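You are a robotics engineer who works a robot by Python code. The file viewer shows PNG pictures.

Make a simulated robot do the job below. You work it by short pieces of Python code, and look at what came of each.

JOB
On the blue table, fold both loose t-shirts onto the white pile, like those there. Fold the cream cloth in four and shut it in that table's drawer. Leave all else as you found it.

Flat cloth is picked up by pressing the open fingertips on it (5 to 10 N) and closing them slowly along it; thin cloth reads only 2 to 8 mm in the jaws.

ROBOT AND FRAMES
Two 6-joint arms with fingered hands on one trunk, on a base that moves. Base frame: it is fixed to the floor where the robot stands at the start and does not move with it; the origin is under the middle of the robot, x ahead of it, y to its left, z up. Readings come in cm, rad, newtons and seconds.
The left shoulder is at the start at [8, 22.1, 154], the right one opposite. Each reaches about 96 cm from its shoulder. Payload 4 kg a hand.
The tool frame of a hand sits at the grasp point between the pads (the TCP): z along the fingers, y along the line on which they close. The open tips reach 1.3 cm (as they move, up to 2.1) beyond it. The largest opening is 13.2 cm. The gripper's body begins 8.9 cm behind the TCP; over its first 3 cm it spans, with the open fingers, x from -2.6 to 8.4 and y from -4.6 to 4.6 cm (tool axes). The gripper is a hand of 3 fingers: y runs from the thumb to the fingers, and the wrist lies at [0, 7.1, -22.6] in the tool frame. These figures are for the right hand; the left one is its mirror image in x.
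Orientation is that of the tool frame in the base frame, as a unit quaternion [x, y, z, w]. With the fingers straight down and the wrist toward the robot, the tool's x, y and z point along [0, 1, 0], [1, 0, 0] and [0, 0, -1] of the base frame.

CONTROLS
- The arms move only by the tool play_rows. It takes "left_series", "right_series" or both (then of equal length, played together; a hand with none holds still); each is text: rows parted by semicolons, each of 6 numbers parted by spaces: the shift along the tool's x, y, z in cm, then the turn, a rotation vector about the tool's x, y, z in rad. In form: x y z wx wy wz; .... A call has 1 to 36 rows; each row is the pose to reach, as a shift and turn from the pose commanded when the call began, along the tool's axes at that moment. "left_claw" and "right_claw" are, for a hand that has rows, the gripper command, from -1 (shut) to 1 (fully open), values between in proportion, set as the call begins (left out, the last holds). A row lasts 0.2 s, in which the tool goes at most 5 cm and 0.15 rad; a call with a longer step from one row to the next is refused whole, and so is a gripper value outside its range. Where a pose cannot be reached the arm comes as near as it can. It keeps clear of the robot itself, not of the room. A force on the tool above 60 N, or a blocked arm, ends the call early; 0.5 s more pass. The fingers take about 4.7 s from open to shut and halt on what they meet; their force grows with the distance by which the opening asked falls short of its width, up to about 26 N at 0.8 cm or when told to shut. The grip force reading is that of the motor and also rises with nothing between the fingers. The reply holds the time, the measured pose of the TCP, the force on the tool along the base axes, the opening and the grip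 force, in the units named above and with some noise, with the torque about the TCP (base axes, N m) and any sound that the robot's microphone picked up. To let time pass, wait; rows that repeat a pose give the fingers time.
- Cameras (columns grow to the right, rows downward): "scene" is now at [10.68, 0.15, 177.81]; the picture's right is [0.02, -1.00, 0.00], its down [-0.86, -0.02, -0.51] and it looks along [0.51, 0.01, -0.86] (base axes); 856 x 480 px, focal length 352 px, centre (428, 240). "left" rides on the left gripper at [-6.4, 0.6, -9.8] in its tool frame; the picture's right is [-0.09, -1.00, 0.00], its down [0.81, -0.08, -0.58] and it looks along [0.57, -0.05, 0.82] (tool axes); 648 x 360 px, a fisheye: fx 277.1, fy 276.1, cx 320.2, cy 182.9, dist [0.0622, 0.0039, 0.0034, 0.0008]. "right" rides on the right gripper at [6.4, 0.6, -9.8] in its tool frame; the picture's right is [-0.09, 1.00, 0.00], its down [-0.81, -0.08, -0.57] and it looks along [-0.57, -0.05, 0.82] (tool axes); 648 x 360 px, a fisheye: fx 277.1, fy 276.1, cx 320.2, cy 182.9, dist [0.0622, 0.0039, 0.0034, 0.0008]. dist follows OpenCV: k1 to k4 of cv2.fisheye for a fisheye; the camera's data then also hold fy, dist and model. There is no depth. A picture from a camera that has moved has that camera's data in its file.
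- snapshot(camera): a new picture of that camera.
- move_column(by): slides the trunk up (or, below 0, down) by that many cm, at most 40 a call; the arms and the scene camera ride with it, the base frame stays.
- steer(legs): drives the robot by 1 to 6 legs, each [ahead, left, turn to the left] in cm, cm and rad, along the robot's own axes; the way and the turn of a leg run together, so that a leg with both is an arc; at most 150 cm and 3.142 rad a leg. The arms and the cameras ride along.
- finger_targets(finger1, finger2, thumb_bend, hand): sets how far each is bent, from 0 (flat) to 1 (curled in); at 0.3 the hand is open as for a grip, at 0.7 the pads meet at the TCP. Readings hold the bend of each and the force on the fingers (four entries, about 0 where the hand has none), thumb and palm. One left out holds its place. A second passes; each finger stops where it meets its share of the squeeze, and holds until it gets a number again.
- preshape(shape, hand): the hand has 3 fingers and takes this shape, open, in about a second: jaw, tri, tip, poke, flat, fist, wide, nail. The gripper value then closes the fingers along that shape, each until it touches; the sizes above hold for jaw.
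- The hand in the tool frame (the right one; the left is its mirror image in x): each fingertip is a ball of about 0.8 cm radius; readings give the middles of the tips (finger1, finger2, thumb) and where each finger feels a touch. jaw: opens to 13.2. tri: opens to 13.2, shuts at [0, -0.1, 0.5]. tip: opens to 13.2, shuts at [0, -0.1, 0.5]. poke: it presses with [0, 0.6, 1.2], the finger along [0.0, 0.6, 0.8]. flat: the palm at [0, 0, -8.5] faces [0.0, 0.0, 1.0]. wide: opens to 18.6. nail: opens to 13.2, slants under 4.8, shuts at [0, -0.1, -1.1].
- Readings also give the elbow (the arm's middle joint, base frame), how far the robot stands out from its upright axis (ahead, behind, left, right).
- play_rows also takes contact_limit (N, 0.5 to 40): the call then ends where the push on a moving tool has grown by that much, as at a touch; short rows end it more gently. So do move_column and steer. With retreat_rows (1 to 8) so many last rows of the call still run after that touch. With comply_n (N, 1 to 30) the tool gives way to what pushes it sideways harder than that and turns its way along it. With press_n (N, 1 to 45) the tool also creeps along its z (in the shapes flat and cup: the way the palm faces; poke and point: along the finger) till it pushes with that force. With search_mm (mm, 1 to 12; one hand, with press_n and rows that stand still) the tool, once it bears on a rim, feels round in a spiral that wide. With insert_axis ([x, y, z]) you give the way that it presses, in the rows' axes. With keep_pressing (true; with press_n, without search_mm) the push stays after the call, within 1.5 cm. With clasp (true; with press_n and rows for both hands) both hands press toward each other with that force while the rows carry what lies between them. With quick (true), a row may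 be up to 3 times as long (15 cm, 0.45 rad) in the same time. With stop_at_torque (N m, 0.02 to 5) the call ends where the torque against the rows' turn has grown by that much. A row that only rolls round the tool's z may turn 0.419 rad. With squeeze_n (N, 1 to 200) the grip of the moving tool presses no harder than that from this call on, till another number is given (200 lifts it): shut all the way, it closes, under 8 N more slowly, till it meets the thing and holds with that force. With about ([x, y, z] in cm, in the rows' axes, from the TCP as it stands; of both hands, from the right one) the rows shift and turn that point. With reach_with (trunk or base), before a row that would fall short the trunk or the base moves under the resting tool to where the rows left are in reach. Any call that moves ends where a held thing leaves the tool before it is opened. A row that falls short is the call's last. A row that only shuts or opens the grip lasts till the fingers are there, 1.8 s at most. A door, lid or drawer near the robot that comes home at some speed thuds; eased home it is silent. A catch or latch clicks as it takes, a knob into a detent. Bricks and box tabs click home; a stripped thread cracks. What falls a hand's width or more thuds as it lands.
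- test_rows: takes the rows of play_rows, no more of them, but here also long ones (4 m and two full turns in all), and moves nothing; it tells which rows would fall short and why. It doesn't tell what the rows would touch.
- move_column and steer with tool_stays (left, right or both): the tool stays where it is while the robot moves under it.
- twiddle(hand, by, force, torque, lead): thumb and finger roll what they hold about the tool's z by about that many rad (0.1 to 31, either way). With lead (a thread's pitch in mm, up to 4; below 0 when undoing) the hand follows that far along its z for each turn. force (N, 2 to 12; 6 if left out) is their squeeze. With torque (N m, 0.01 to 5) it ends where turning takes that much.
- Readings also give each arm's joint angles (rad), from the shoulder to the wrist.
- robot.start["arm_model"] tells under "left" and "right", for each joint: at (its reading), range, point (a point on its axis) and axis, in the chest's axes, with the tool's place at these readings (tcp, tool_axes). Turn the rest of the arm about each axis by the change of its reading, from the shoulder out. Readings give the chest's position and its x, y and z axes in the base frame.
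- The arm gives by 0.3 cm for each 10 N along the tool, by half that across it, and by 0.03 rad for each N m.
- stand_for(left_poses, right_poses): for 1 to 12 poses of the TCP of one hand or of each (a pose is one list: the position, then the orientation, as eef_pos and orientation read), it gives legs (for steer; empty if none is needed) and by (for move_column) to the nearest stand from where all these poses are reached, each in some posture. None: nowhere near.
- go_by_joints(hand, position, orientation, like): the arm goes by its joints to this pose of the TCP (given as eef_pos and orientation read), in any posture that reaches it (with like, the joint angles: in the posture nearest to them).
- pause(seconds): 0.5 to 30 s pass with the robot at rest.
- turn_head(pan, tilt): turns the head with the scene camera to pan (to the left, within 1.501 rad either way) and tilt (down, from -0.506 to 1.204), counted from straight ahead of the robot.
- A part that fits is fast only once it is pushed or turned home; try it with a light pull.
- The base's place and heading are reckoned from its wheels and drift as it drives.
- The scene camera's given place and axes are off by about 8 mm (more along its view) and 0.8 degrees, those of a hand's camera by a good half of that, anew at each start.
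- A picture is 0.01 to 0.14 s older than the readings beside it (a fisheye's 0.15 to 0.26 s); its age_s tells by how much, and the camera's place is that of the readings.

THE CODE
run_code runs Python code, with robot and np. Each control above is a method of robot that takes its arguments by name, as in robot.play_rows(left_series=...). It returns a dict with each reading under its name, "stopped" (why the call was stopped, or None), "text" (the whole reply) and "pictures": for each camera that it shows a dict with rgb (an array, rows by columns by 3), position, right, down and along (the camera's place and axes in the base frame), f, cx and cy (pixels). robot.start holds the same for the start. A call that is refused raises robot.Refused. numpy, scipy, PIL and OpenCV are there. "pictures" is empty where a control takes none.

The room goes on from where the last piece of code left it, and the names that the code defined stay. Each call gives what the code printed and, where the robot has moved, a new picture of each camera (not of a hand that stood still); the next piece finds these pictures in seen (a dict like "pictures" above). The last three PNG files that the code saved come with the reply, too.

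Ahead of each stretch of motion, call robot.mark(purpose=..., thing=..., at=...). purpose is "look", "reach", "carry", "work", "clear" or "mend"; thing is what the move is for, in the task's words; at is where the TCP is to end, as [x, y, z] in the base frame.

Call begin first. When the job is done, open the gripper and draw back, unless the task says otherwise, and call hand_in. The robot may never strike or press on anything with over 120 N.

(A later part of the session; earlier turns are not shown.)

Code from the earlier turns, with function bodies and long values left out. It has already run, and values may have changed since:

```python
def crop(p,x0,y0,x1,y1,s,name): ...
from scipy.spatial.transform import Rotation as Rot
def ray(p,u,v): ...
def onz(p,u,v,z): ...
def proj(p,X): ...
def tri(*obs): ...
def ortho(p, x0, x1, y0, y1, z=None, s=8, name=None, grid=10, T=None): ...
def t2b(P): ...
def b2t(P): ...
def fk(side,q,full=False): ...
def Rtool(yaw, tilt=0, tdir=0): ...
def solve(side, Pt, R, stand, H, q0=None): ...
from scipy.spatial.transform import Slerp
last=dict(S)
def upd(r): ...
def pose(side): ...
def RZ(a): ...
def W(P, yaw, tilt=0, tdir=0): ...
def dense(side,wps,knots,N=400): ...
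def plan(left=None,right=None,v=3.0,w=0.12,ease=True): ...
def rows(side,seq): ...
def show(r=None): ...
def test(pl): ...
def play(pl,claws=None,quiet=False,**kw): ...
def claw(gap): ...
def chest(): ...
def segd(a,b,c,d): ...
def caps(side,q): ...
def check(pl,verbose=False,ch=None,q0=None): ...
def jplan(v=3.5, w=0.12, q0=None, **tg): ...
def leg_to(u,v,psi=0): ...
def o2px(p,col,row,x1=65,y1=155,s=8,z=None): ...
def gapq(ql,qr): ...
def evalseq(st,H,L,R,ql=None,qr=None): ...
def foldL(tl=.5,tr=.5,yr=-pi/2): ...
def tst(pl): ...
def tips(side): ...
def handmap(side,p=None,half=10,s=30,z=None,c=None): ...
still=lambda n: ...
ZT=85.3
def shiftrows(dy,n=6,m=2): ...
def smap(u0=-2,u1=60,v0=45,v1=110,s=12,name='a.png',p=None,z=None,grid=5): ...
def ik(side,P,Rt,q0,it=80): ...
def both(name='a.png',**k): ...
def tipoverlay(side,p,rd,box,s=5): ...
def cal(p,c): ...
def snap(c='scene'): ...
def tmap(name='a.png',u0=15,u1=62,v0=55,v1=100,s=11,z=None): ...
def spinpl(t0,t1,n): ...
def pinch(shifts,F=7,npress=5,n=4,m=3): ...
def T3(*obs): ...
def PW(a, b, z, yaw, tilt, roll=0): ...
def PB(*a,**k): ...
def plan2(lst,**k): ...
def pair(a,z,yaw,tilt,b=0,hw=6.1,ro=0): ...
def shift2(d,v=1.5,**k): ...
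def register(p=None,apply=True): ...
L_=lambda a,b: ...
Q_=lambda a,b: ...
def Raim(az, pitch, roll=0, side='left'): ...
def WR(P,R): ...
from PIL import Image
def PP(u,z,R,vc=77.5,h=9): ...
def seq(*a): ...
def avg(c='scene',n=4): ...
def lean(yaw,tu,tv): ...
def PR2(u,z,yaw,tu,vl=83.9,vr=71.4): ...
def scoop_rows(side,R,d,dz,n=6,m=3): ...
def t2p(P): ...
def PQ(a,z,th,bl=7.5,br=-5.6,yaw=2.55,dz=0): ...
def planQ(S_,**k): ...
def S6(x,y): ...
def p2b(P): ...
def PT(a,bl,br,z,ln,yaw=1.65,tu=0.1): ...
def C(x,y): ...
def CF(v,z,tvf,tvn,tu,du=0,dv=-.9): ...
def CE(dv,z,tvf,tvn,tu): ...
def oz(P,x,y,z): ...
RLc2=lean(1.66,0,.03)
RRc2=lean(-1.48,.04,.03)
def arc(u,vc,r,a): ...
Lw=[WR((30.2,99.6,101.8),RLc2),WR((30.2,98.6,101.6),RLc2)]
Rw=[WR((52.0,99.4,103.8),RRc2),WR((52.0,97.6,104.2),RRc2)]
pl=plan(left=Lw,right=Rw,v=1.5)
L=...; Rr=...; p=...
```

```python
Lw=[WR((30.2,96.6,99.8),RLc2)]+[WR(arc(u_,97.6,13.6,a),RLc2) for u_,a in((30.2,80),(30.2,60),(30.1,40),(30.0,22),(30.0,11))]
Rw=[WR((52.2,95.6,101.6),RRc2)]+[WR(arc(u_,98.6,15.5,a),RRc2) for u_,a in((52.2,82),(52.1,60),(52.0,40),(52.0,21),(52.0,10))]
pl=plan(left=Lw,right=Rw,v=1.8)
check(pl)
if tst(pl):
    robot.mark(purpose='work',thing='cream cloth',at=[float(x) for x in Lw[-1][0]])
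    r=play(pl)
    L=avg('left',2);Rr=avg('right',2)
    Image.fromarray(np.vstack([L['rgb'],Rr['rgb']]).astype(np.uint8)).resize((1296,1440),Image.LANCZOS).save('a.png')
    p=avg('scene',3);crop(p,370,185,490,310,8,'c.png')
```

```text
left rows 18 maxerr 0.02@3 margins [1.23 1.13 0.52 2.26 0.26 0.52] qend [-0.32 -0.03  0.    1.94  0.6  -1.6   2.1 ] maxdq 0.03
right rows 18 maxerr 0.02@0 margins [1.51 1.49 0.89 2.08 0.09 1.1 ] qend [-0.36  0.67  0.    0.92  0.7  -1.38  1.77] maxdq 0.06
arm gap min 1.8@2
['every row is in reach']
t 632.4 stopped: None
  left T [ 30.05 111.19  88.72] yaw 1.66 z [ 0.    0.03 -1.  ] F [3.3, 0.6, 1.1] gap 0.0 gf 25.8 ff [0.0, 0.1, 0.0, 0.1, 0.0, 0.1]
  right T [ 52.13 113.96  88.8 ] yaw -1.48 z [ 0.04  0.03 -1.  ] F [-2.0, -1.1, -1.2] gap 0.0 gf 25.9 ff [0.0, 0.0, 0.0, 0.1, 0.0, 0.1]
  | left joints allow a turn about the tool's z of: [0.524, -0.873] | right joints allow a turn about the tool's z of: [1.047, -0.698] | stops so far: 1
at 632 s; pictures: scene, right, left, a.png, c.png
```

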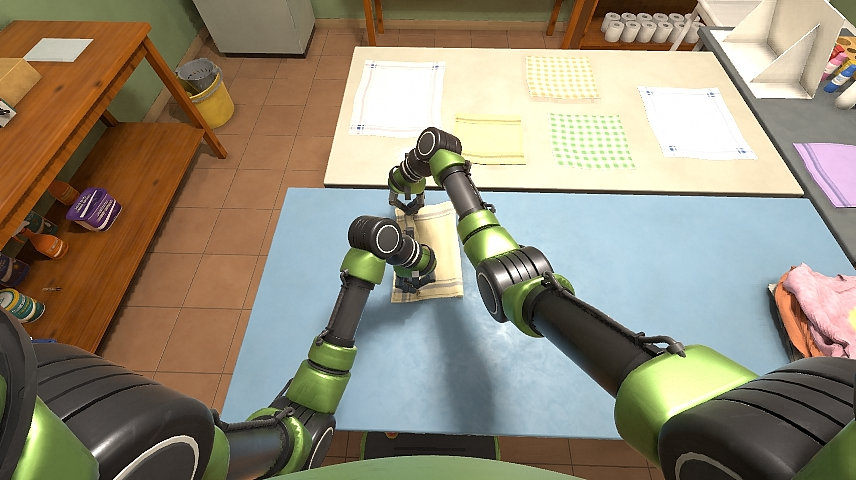

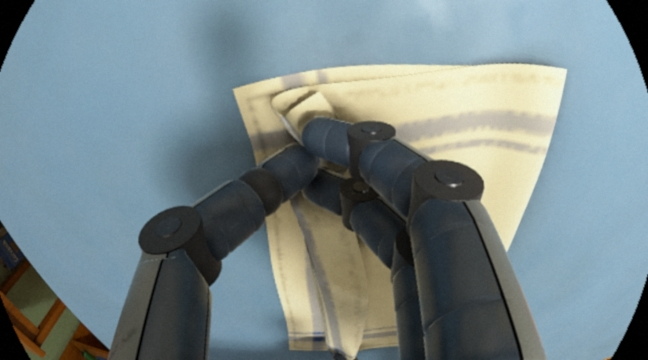

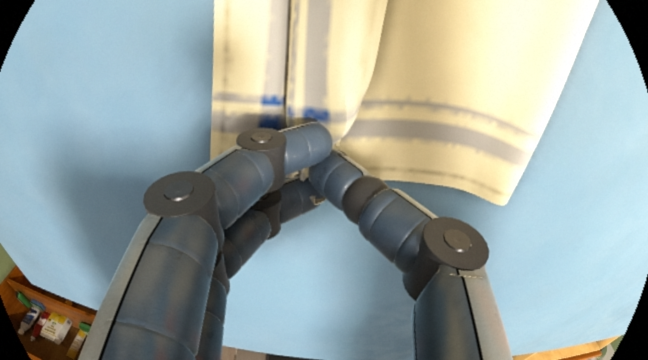

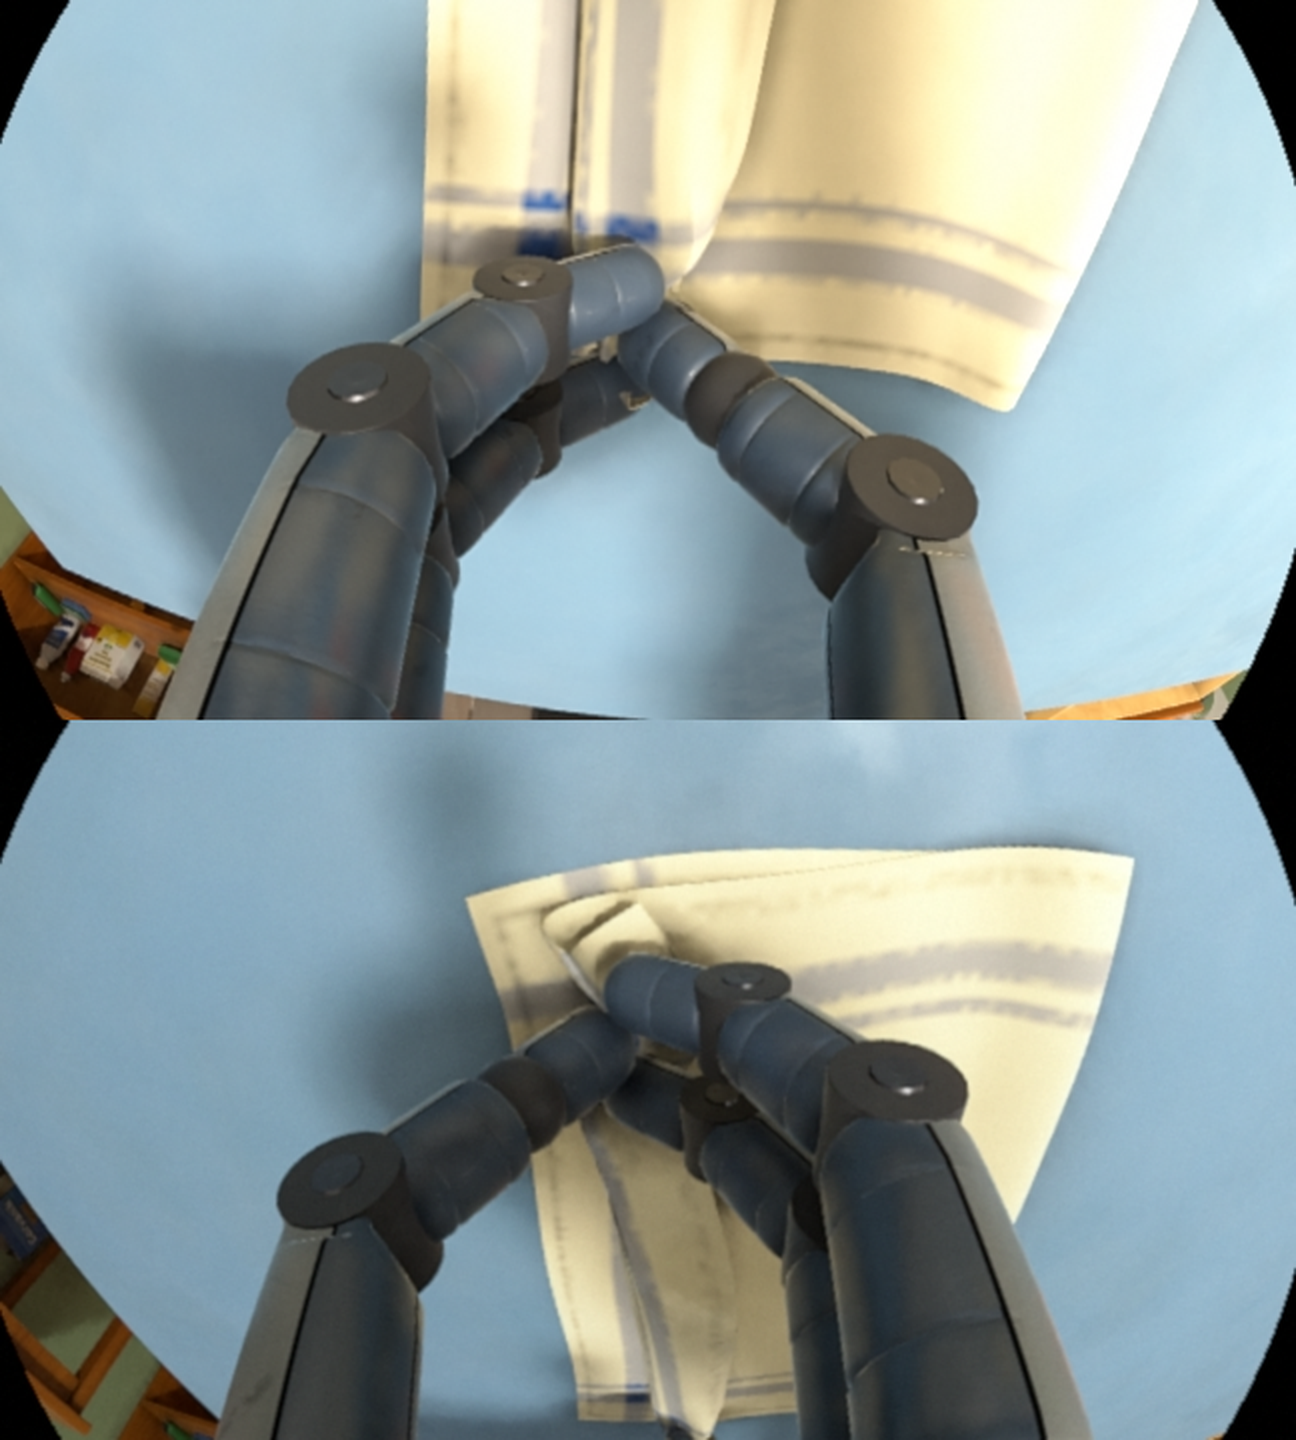

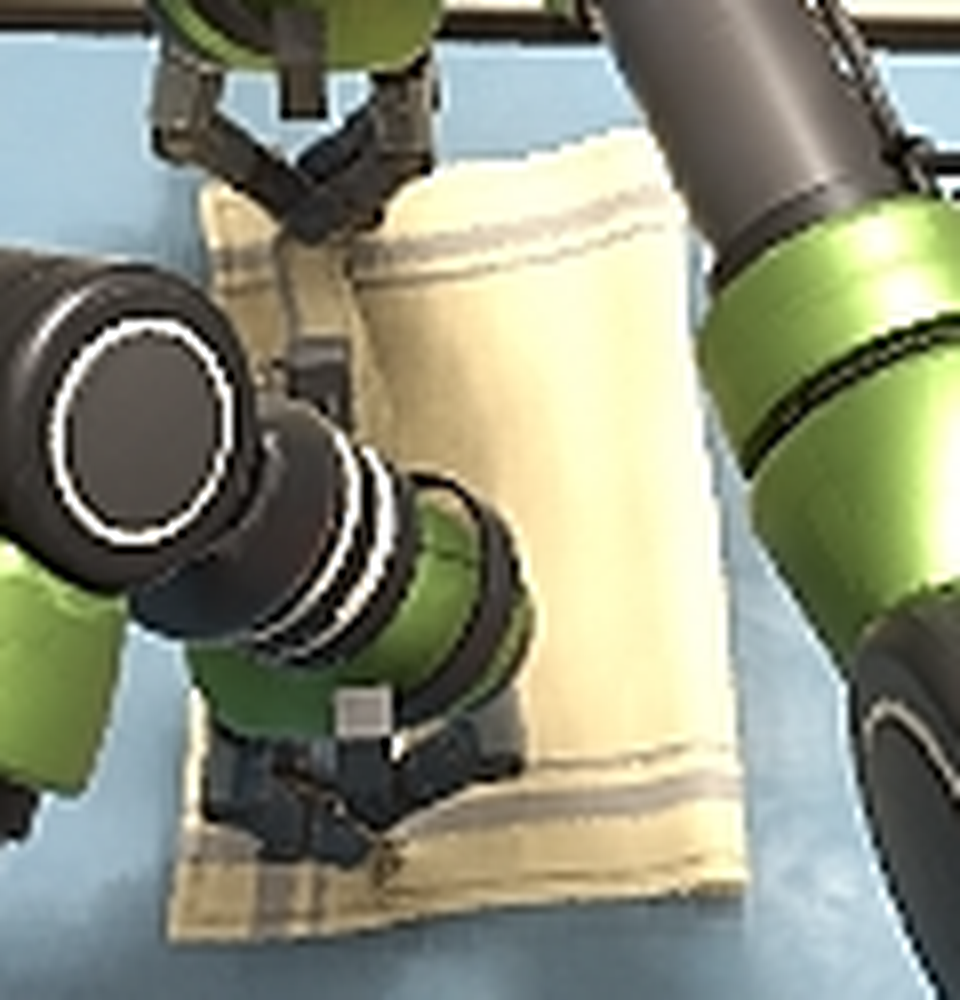

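```python
for nm,P,pts,z in [('R lower',Rr,[(467,898-720),(510,1040-720),(545,1230-720),(578,1420-720)],85.5),('R fold',Rr,[(1133,858-720),(1095,1010-720),(1018,1215-720)],85.9),('R roll',Rr,[(545,920-720),(622,1230-720)],86.5),('L lower',L,[(421,310),(425,190),(428,5)],85.5),('L fold',L,[(1012,410),(1078,260),(1196,5)],85.9),('L roll',L,[(572,240),(580,5)],86.8),('L rim',L,[(722,205),(772,5)],87.5)]:
    print(nm,[oz(P,x/2,y/2,z).tolist() for x,y in pts])
for x,y in [(168,942),(745,892),(735,690),(700,430),(650,130),(200,185)]:
    print(oz(p,370+x/8,185+y/8,85.6))
smap(20,62,90,125,22,'m.png',p,ZT+.3)
```

```text
R lower [[54.7, 118.0, 85.5], [50.7, 117.3, 85.5], [43.0, 117.1, 85.5], [26.6, 117.2, 85.5]]
R fold [[57.0, 100.5, 85.9], [52.4, 100.1, 85.9], [43.9, 99.4, 85.9]]
R roll [[54.3, 115.9, 86.5], [44.3, 114.3, 86.5]]
L lower [[28.0, 116.9, 85.5], [31.5, 116.7, 85.5], [35.9, 116.9, 85.5]]
L fold [[28.3, 98.6, 85.9], [33.6, 99.4, 85.9], [41.1, 99.1, 85.9]]
L roll [[31.3, 112.8, 86.8], [36.2, 113.3, 86.8]]
L rim [[32.9, 109.9, 87.5], [36.9, 109.9, 87.5]]
[ 26.8 116.3  85.6]
[28.8 99.2 85.6]
[35.4 99.4 85.6]
[ 44.8 100.3  85.6]
[ 56.9 101.8  85.6]
[ 54.2 117.3  85.6]
at 632 s; pictures: m.png
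```

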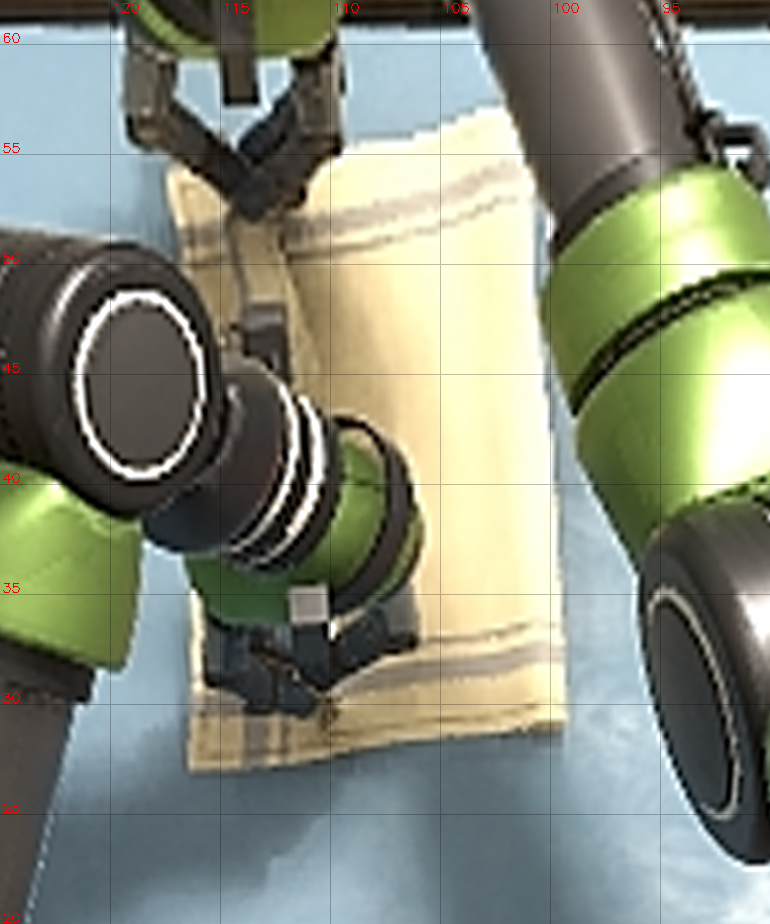

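```python
RLs=lean(1.66,0,.10);RRs=lean(-1.48,.04,.12)
p1=plan(left=[WR((30.0,111.0,87.15),RLc2)],right=[WR((52.2,113.6,87.2),RRc2)],v=1.0,ease=False)
r=play(p1,quiet=True)
n=8
def mix(Ra,Rb,t): return Slerp([0,1],Rot.from_matrix([Ra,Rb]))(t).as_matrix()
Lq=[WR((30.0,111.0+2.3*t,87.15+.15*t),mix(RLc2,RLs,t)) for t in np.linspace(0,1,n+1)[1:]]
Rq=[WR((52.2,113.6+2.3*t,87.2+.2*t),mix(RRc2,RRs,t)) for t in np.linspace(0,1,n+1)[1:]]
m=9
Lq+=[WR((30.0,113.3+8.5*t,87.3),RLs) for t in np.linspace(0,1,m+1)[1:]]
Rq+=[WR((52.2,115.9+7.5*t,87.4),RRs) for t in np.linspace(0,1,m+1)[1:]]
pl={'left':Lq,'right':Rq}
check(pl)
if tst(pl):
    r=play(pl,claws=dict(left=claw(4.6),right=claw(4.6)))
    print(b2t(tips('left')),b2t(tips('right')))
    L=avg('left',2);Rr=avg('right',2)
    Image.fromarray(np.vstack([L['rgb'],Rr['rgb']]).astype(np.uint8)).resize((1296,1440),Image.LANCZOS).save('a.png')
    p=avg('scene',3);smap(20,62,90,130,22,'m.png',p,ZT+.3)
```

```text
left rows 17 maxerr 0.02@9 margins [1.55 1.08 0.6  2.26 0.27 0.93] qend [-0.07 -0.08  0.    1.97  0.6  -1.74  1.87] maxdq 0.03
right rows 17 maxerr 0.02@15 margins [1.4  1.28 0.43 2.03 0.67 1.28] qend [-0.47  0.88  0.    0.47  0.83 -1.11  1.64] maxdq 0.07
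arm gap min 6.5@0
['every row is in reach']
t 638.4 stopped: None
  left T [ 29.93 121.74  87.13] yaw 1.66 z [-0.01  0.1  -1.  ] F [0.6, -0.8, 0.3] gap 4.53 gf 0.1 ff [0.0, 0.0, 0.0, 0.0, 0.1, 0.0]
  right T [ 52.37 123.29  87.34] yaw -1.48 z [ 0.04  0.12 -0.99] F [-0.2, 0.2, -1.7] gap 4.75 gf 0.1 ff [0.0, 0.0, 0.1, 0.0, 0.0, 0.1]
  | left joints allow a turn about the tool's z of: [0.349, -1.047] | right joints allow a turn about the tool's z of: [0.873, 0.0] | stops so far: 1
[[ 30.84 125.01  86.95]
 [ 28.53 124.74  86.89]
 [ 30.12 118.56  86.37]] [[ 53.87 120.42  86.51]
 [ 51.37 120.14  86.44]
 [ 52.11 126.53  87.3 ]]
at 638 s; pictures: scene, right, left, a.png, m.png
```

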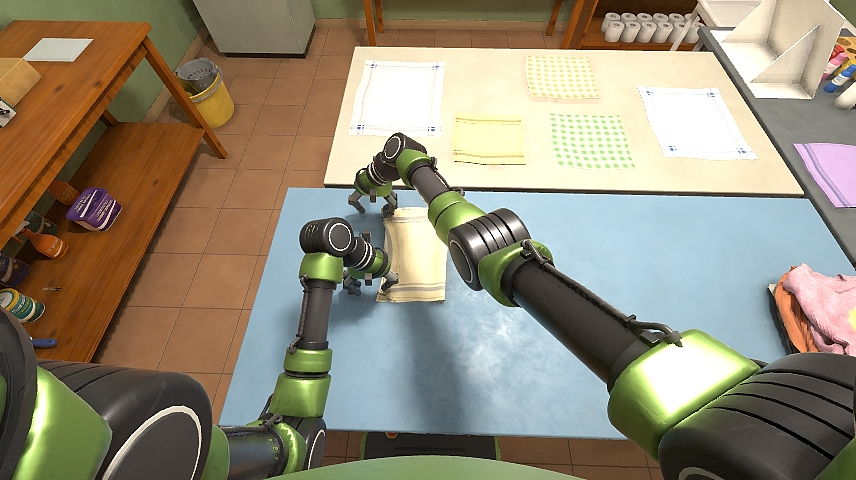

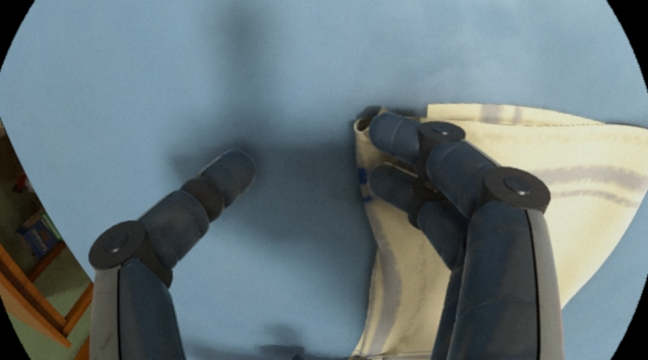

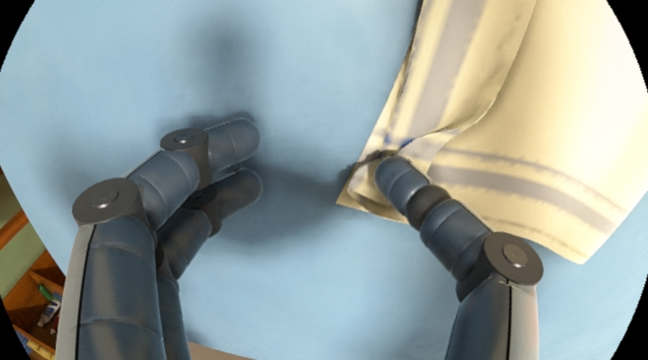

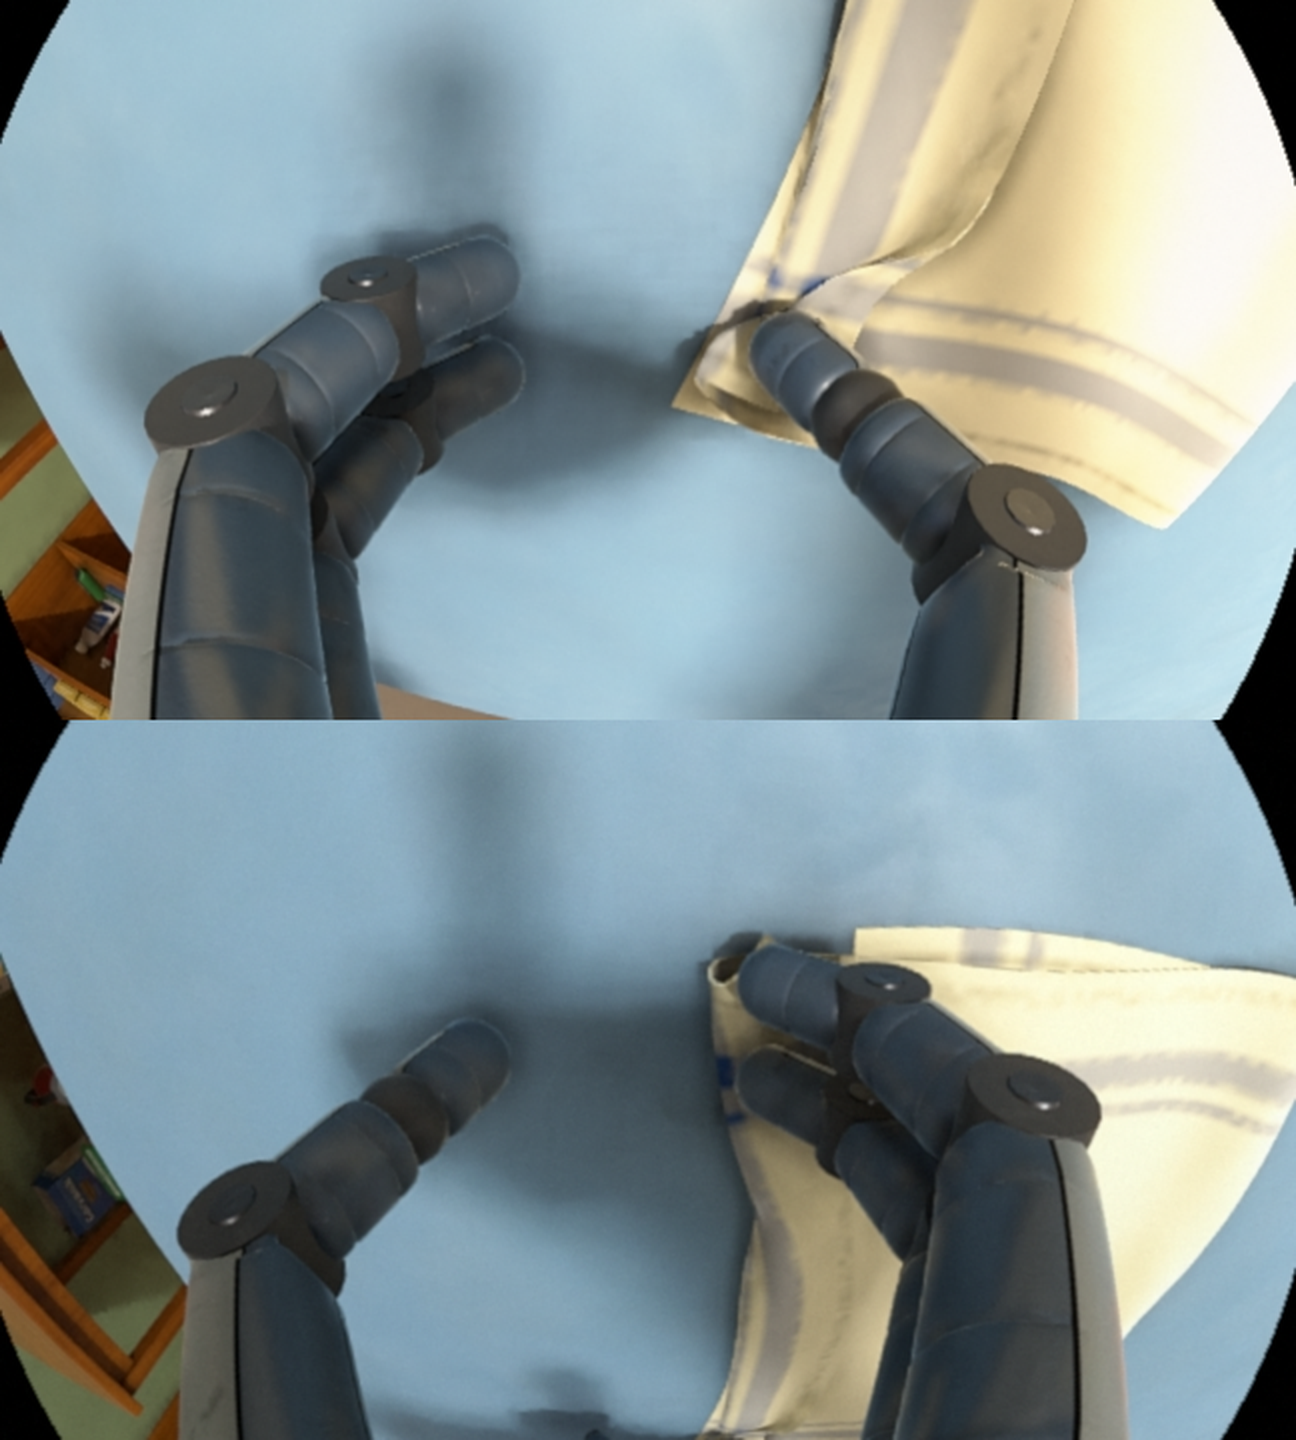

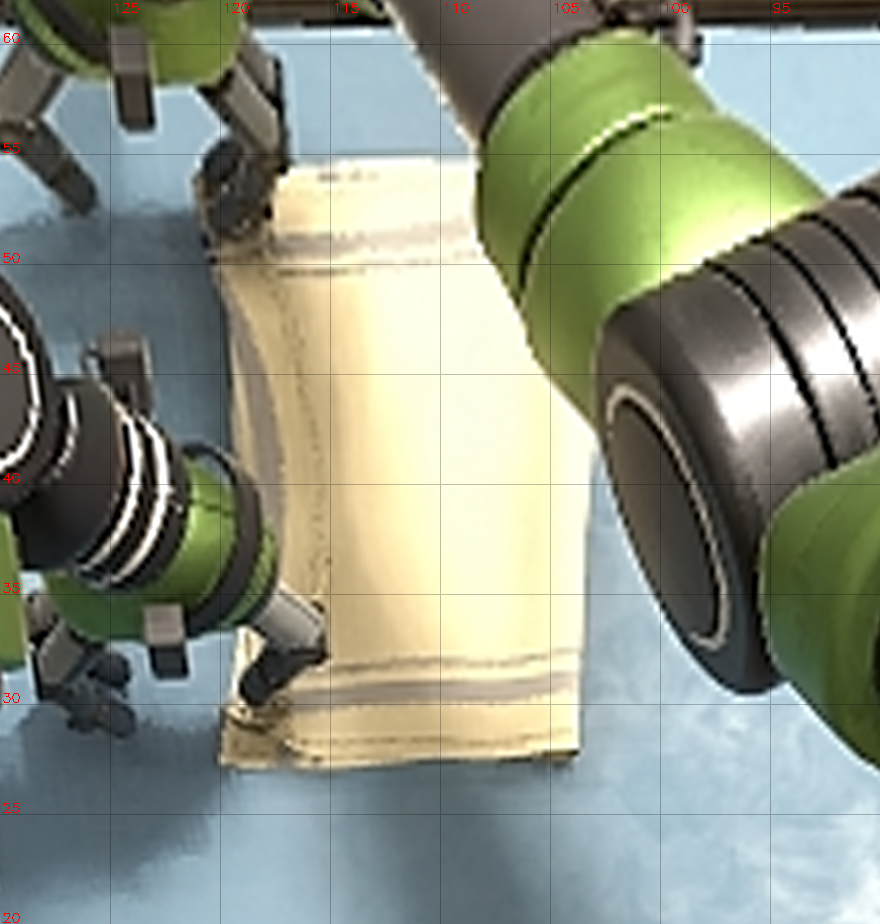

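```python
for nm,P,pts,z in [('R lower',Rr,[(855,930-720),(1050,928-720),(1205,967-720)],85.5),('R roll',Rr,[(708,970-720),(722,1110-720),(757,1215-720),(735,1370-720)],86.0),('L lower',L,[(672,406),(755,240),(815,110)],85.5),('L fold',L,[(1165,528),(1290,385)],85.9),('L roll',L,[(695,378),(775,265),(843,5)],86.2),('L rim',L,[(860,335),(985,205),(1075,5)],86.2)]:
    print(nm,[oz(P,x/2,y/2,z).tolist() for x,y in pts])
def gap2(Lp,Rp):
    return check({'left':[Lp]*3,'right':[Rp]*3})
print(chest(), last['robot x, y, heading'])
```

```text
R lower [[54.8, 118.4, 85.5], [55.4, 113.7, 85.5], [55.1, 108.4, 85.5]]
R roll [[53.8, 121.6, 86.0], [50.2, 121.1, 86.0], [46.6, 119.7, 86.0], [37.5, 119.4, 86.0]]
L lower [[27.3, 120.4, 85.5], [32.1, 119.7, 85.5], [35.1, 119.2, 85.5]]
L fold [[26.2, 101.3, 85.9], [33.0, 101.1, 85.9]]
L roll [[28.8, 120.2, 86.2], [32.0, 119.2, 86.2], [37.1, 119.4, 86.2]]
L rim [[30.8, 116.9, 86.2], [34.4, 115.4, 86.2], [38.7, 115.2, 86.2]]
(array([ 42.8 ,  69.05, 141.  ]), array([[ 0.99, -0.15,  0.  ],
       [ 0.15,  0.99,  0.  ],
       [-0.  , -0.  ,  1.  ]])) [42.54, 68.76, 0.153]
at 638 s; pictures: none, as the robot has not moved
```

```python
st=(-13,106.5,0)
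ql0=np.array(last['left_joint angles']);qr0=np.array(last['right_joint angles'])
def ev(seq,st=st,H=141):
    return evalseq(st,H,[s[0] for s in seq],[s[1] for s in seq],ql0,qr0)
for (tuL,tuR,tvL,tvR) in [(0,.04,.03,.03),(0,.1,0,0),(.1,.1,0,0),(0,.1,-.15,0),(0,.1,-.15,-.15),(-.1,.1,0,0)]:
    seq=[(((30,v,z),lean(1.66,tuL,tvL)),((52.3,v,z),lean(-1.48,tuR,tvR))) for v,z in((119,87),(114,97),(103,103),(94,98),(87,88))]
    print((tuL,tuR,tvL,tvR),ev(seq))
```

```text
(0, 0.04, 0.03, 0.03) [((np.float64(8.5), (5, 3)), np.float64(0.0), np.float64(0.0)), ((np.float64(7.3), (2, 1)), np.float64(0.0), np.float64(0.0)), ((np.float64(2.9), (3, 1)), np.float64(0.0), np.float64(0.0)), ((np.float64(0.4), (3, 1)), np.float64(0.0), np.float64(0.0)), ((np.float64(-0.3), (2, 1)), np.float64(0.0), np.float64(0.0))]
(0, 0.1, 0, 0) [((np.float64(7.9), (5, 3)), np.float64(0.0), np.float64(0.0)), ((np.float64(7.0), (2, 1)), np.float64(0.0), np.float64(0.0)), ((np.float64(2.6), (3, 1)), np.float64(0.0), np.float64(0.0)), ((np.float64(0.2), (3, 1)), np.float64(0.0), np.float64(0.0)), ((np.float64(-0.5), (2, 1)), np.float64(0.0), np.float64(0.0))]
(0.1, 0.1, 0, 0) [((np.float64(9.0), (5, 3)), np.float64(0.0), np.float64(0.0)), ((np.float64(7.6), (2, 1)), np.float64(0.0), np.float64(0.0)), ((np.float64(2.7), (3, 1)), np.float64(0.0), np.float64(0.0)), ((np.float64(0.3), (3, 1)), np.float64(0.0), np.float64(0.0)), ((np.float64(-0.5), (2, 1)), np.float64(0.0), np.float64(0.0))]
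(0, 0.1, -0.15, 0) [((np.float64(8.2), (5, 3)), np.float64(0.0), np.float64(0.0)), ((np.float64(8.2), (5, 3)), np.float64(0.0), np.float64(0.0)), ((np.float64(4.0), (3, 1)), np.float64(0.0), np.float64(0.0)), ((np.float64(2.0), (3, 1)), np.float64(0.0), np.float64(0.0)), ((np.float64(1.9), (2, 1)), np.float64(0.0), np.float64(0.0))]
(0, 0.1, -0.15, -0.15) [((np.float64(7.9), (5, 3)), np.float64(0.0), np.float64(0.0)), ((np.float64(7.3), (2, 1)), np.float64(0.0), np.float64(0.0)), ((np.float64(2.2), (3, 1)), np.float64(0.0), np.float64(0.0)), ((np.float64(0.3), (3, 1)), np.float64(0.0), np.float64(0.0)), ((np.float64(0.3), (2, 1)), np.float64(0.0), np.float64(0.0))]
(-0.1, 0.1, 0, 0) [((np.float64(6.9), (5, 3)), np.float64(0.0), np.float64(0.0)), ((np.float64(6.4), (2, 1)), np.float64(0.0), np.float64(0.0)), ((np.float64(2.6), (3, 1)), np.float64(0.0), np.float64(0.0)), ((np.float64(0.4), (3, 1)), np.float64(0.0), np.float64(0.0)), ((np.float64(-0.3), (2, 1)), np.float64(0.0), np.float64(0.0))]
at 638 s; pictures: none, as the robot has not moved
```

```python
robot.mark(purpose='mend',thing='cream cloth',at=[float(x) for x in t2b(np.array([30.2,119.3,86.9]))])
pl=plan(left=[WR((30.2,121.0,87.7),lean(1.66,0,.07)),WR((30.3,120.3,87.0),RLc2)],right=[WR((52.1,122.8,87.8),lean(-1.48,.04,.07)),WR((52.0,122.3,87.0),RRc2)],v=.8)
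r=play(pl,quiet=True);print(b2t(tips('left')),b2t(tips('right')))
n=8
pl={'left':[WR((30.3,120.3-1.0*(i+1)/n,87.0-.08*(i+1)/n),RLc2) for i in range(n)]+[WR((30.3,119.3,86.92),RLc2)]*3,
    'right':[WR((52.0,122.3-1.7*(i+1)/n,87.0-.15*(i+1)/n),RRc2) for i in range(n)]+[WR((52.0,120.6,86.85),RRc2)]*3}
r=play(pl,claws=dict(left=-1,right=-1))
pl=plan(left=[WR((30.3,118.5,90),RLc2)],right=[WR((51.8,119.6,90),RRc2)],v=1.2)
r=play(pl)
def look(box=(370,185,490,310),s=8):
    global L,Rr,p
    L=avg('left',2);Rr=avg('right',2)
    Image.fromarray(np.vstack([L['rgb'],Rr['rgb']]).astype(np.uint8)).resize((1296,1440),Image.LANCZOS).save('a.png')
    p=avg('scene',3);crop(p,*box,s,'c.png')
look((350,185,470,310))
```

```text
[[ 31.19 123.52  86.63]
 [ 28.88 123.23  86.56]
 [ 30.51 117.04  86.46]] [[ 53.41 119.37  86.38]
 [ 50.92 119.08  86.33]
 [ 51.62 125.53  86.64]]
t 642.7 stopped: None
  left T [ 30.31 119.28  86.9 ] yaw 1.66 z [ 0.    0.03 -1.  ] F [0.5, -0.2, 1.0] gap 0.0 gf 25.8 ff [0.0, 0.0, 0.0, 0.0, 0.0, 0.0]
  right T [ 52.03 120.56  86.88] yaw -1.48 z [ 0.04  0.03 -1.  ] F [-0.4, 1.2, -0.6] gap 0.0 gf 19.4 ff [0.0, 0.0, 0.0, 0.1, 0.0, 0.1]
  | left_mean force: [0.36, -0.25, 1.2] | right_mean force: [0.01, 1.2, -0.52] | left joints allow a turn about the tool's z of: [0.524, -1.047] | right joints allow a turn about the tool's z of: [0.873, -0.175] | stops so far: 1
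t 644.6 stopped: None
  left T [ 30.3  118.52  90.  ] yaw 1.66 z [ 0.    0.03 -1.  ] F [0.5, -0.5, -0.1] gap 0.0 gf 26.4 ff [0.1, 0.0, 0.1, 0.0, 0.0, 0.0]
  right T [ 51.77 119.6   89.97] yaw -1.48 z [ 0.05  0.03 -1.  ] F [-0.2, 0.6, -0.9] gap 0.0 gf 3.1 ff [0.0, 0.1, 0.0, 0.0, 0.0, 0.1]
  | left joints allow a turn about the tool's z of: [0.349, -1.047] | right joints allow a turn about the tool's z of: [0.873, -0.524] | stops so far: 1
at 645 s; pictures: scene, right, left, a.png, c.png
```

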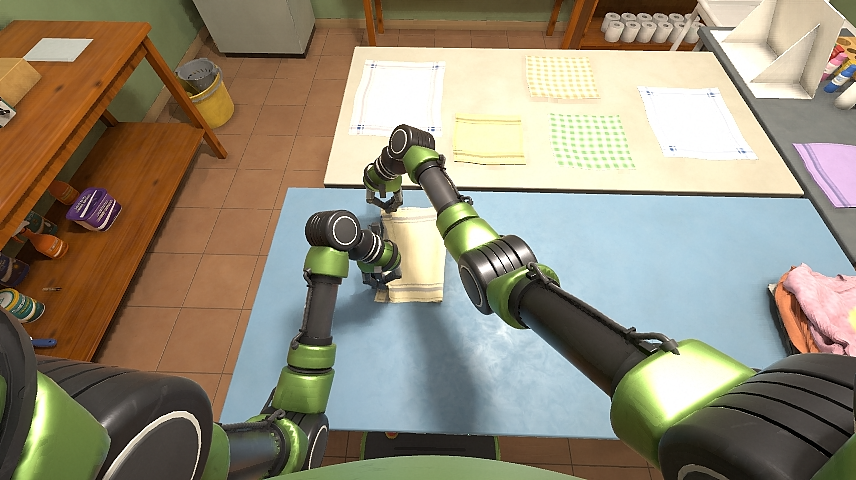

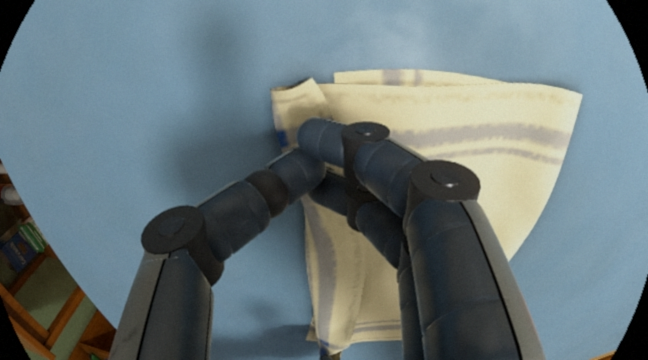

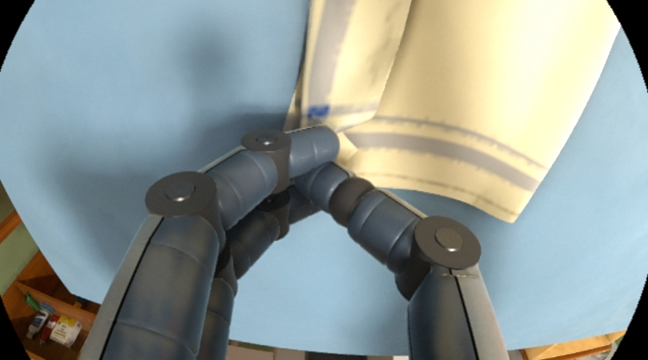

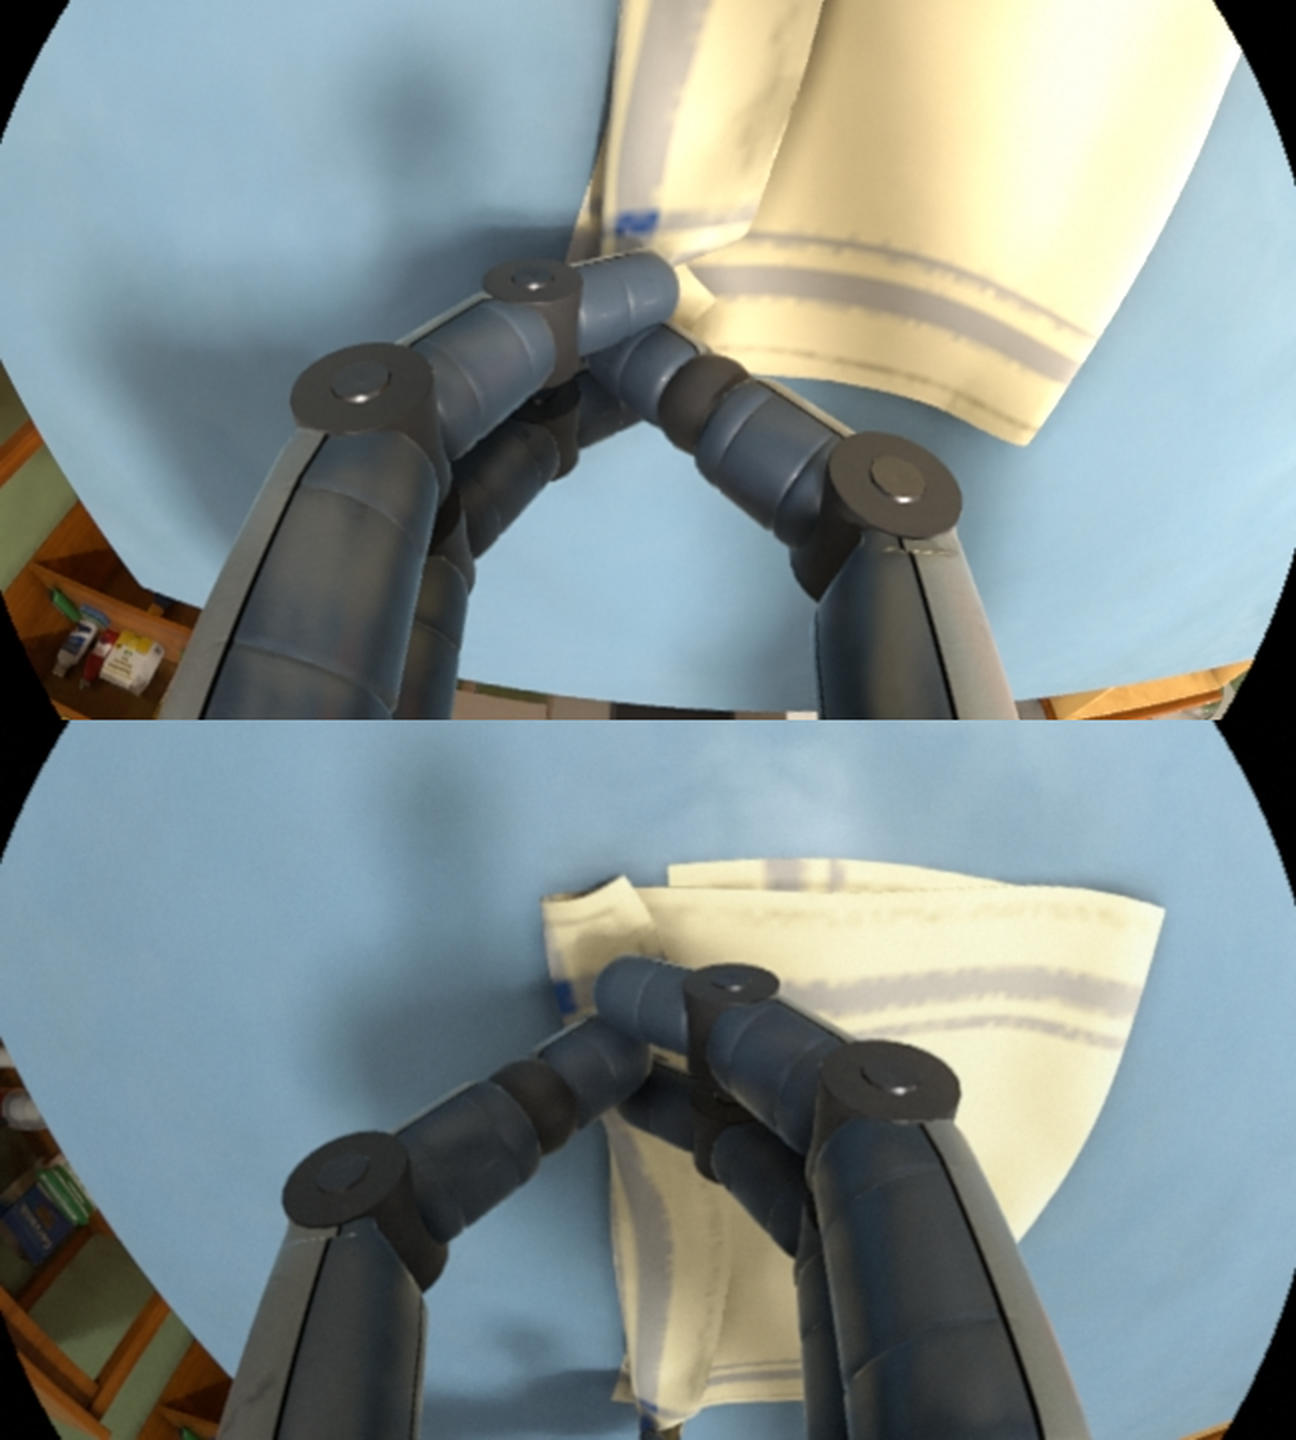

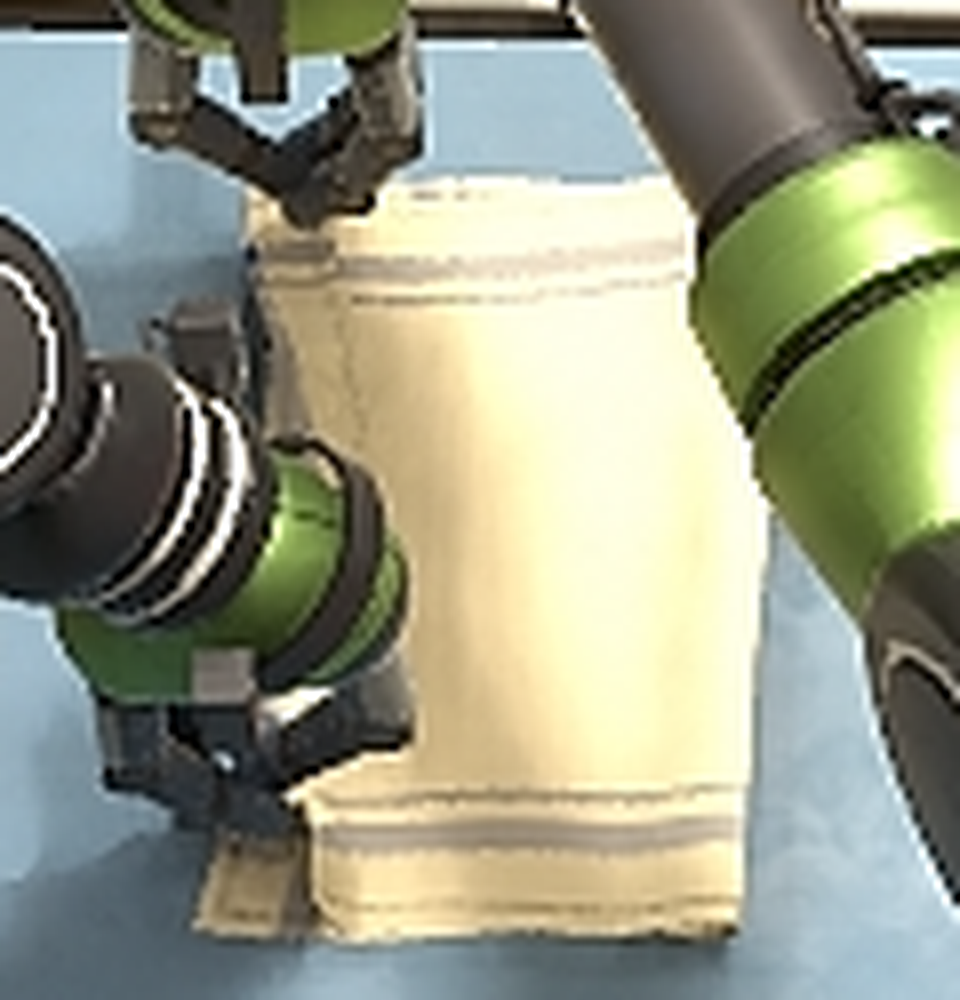

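```python
for nm,P,pts,z in [('R lower',Rr,[(668,866-720)],85.5),('R roll',Rr,[(542,898-720),(562,1010-720),(610,1130-720),(613,1250-720)],85.8),('R rim',Rr,[(625,877-720),(660,950-720),(725,1200-720)],86)]:
    print(nm,[oz(P,x/2,y/2,z).tolist() for x,y in pts])
RRp=lean(-1.50,.02,0.0)
robot.mark(purpose='mend',thing='cream cloth',at=[float(x) for x in t2b(np.array([51.8,121.2,86.5]))])
pl=plan(right=[WR((51.8,121.2,89.3),RRp),WR((51.8,121.3,88.2),RRp),WR((51.8,121.3,87.0),RRp)],v=.6)
r=play(pl,claws=dict(right=claw(3.2)));print(b2t(tips('right')))
Rr=avg('right',2);Image.fromarray(Rr['rgb'].astype(np.uint8)).resize((1296,720),Image.LANCZOS).save('a.png')
```

```text
R lower [[54.9, 118.6, 85.5]]
R roll [[54.1, 121.9, 85.8], [50.9, 121.6, 85.8], [46.7, 120.4, 85.8], [40.8, 120.5, 85.8]]
R rim [[54.7, 119.7, 86.0], [52.7, 118.8, 86.0], [43.8, 116.4, 86.0]]
t 646.8 stopped: None
  left T [ 30.3  118.51  90.  ] yaw 1.66 z [ 0.    0.03 -1.  ] F [0.6, -0.2, 0.0] gap 0.0 gf 25.8 ff [0.1, 0.1, 0.0, 0.0, 0.0, 0.0]
  right T [ 51.81 121.37  87.07] yaw -1.50 z [ 0.02  0.01 -1.  ] F [0.4, 0.3, -0.8] gap 3.28 gf 0.1 ff [0.1, 0.0, 0.1, 0.1, 0.1, 0.0]
  | right joints allow a turn about the tool's z of: [0.873, -0.175] | stops so far: 1
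[[ 53.26 119.14  86.41]
 [ 50.81 118.94  86.47]
 [ 51.61 123.96  86.77]]
at 647 s; pictures: scene, right, a.png
```

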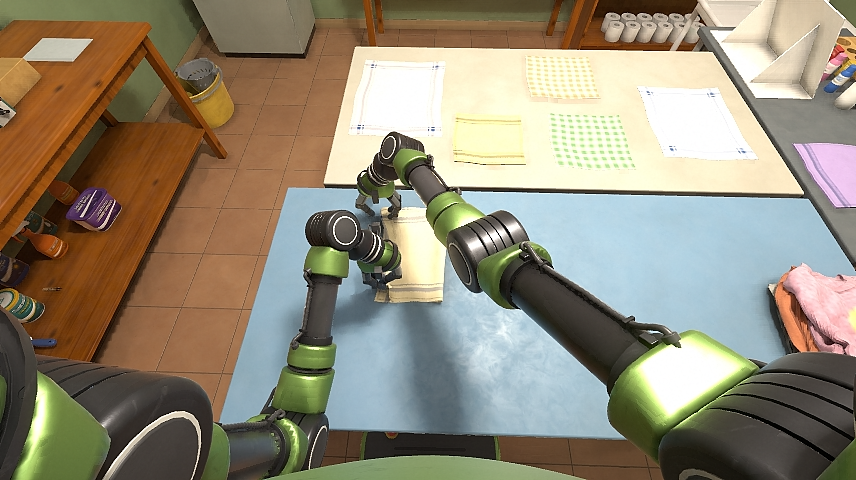

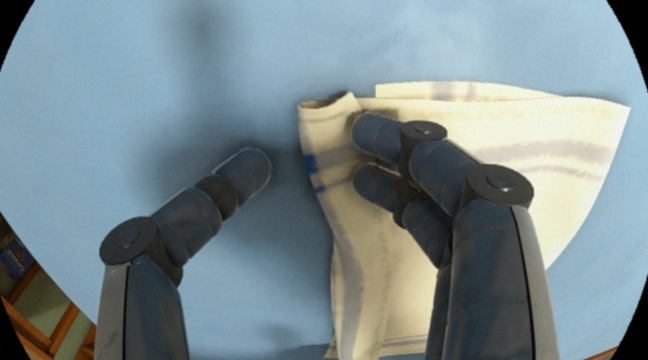

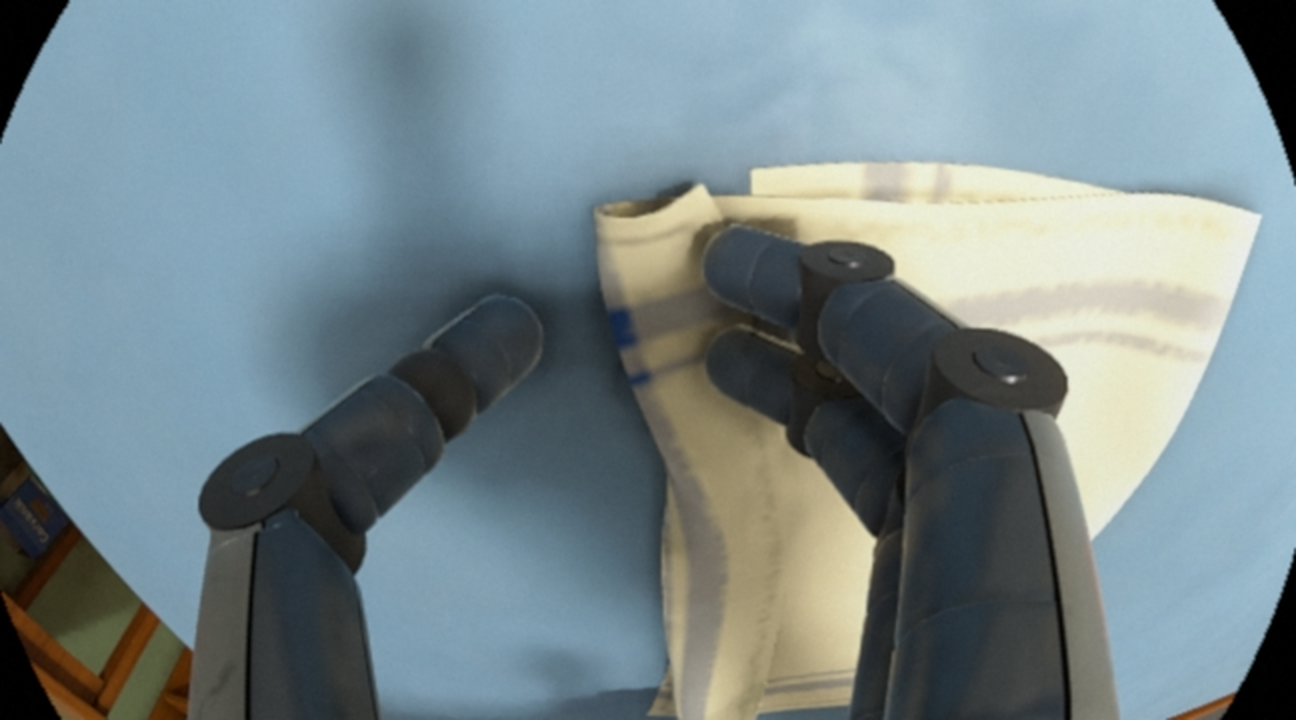

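```python
RRp=lean(-1.50,.0,-.05)
r=play({'right':[WR((51.8,121.3,86.8),RRp)]},quiet=True)
r=pinch(dict(right=1.2),F=7,npress=4,n=6,m=3)
print(b2t(tips('right')))
P0=b2t(pose('right')[0])
pl=plan(right=[WR((51.7,P0[1]-.2,88),RRp),WR((51.5,P0[1]-.9,90),RRc2)],v=1.0)
r=play(pl)
look((350,185,470,310))
```

```text
pressed [('right', 86.54, [-2.3, 1.2, 11.6])]
t 651.0 stopped: None
  left T [ 30.29 118.51  90.03] yaw 1.66 z [ 0.    0.03 -1.  ] F [0.7, -0.4, 0.3] gap 0.0 gf 26.2 ff [0.0, 0.0, 0.0, 0.0, 0.0, 0.0]
  right T [ 51.85 120.08  86.46] yaw -1.50 z [ 0.01 -0.05 -1.  ] F [0.0, 1.2, 3.5] gap 0.0 gf 25.8 ff [0.0, 0.0, 0.0, 0.0, 0.0, 0.0]
  | left_mean force: [0.61, -0.46, 0.42] | right_mean force: [-0.05, 1.85, 5.17] | right joints allow a turn about the tool's z of: [0.873, 0.0] | stops so far: 1
[[ 53.02 119.94  85.95]
 [ 50.62 120.3   86.17]
 [ 51.83 120.68  86.16]]
t 652.9 stopped: None
  left T [ 30.31 118.5   90.01] yaw 1.66 z [ 0.    0.03 -1.  ] F [0.5, -0.5, 0.6] gap 0.0 gf 25.4 ff [0.1, 0.0, 0.0, 0.0, 0.0, 0.1]
  right T [ 51.47 119.04  89.86] yaw -1.48 z [ 0.03  0.03 -1.  ] F [-0.3, 0.0, -1.4] gap 0.0 gf 26.3 ff [0.0, 0.0, 0.1, 0.1, 0.0, 0.0]
  | right joints allow a turn about the tool's z of: [0.873, -0.524] | stops so far: 1
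at 653 s; pictures: scene, right, a.png, c.png
```

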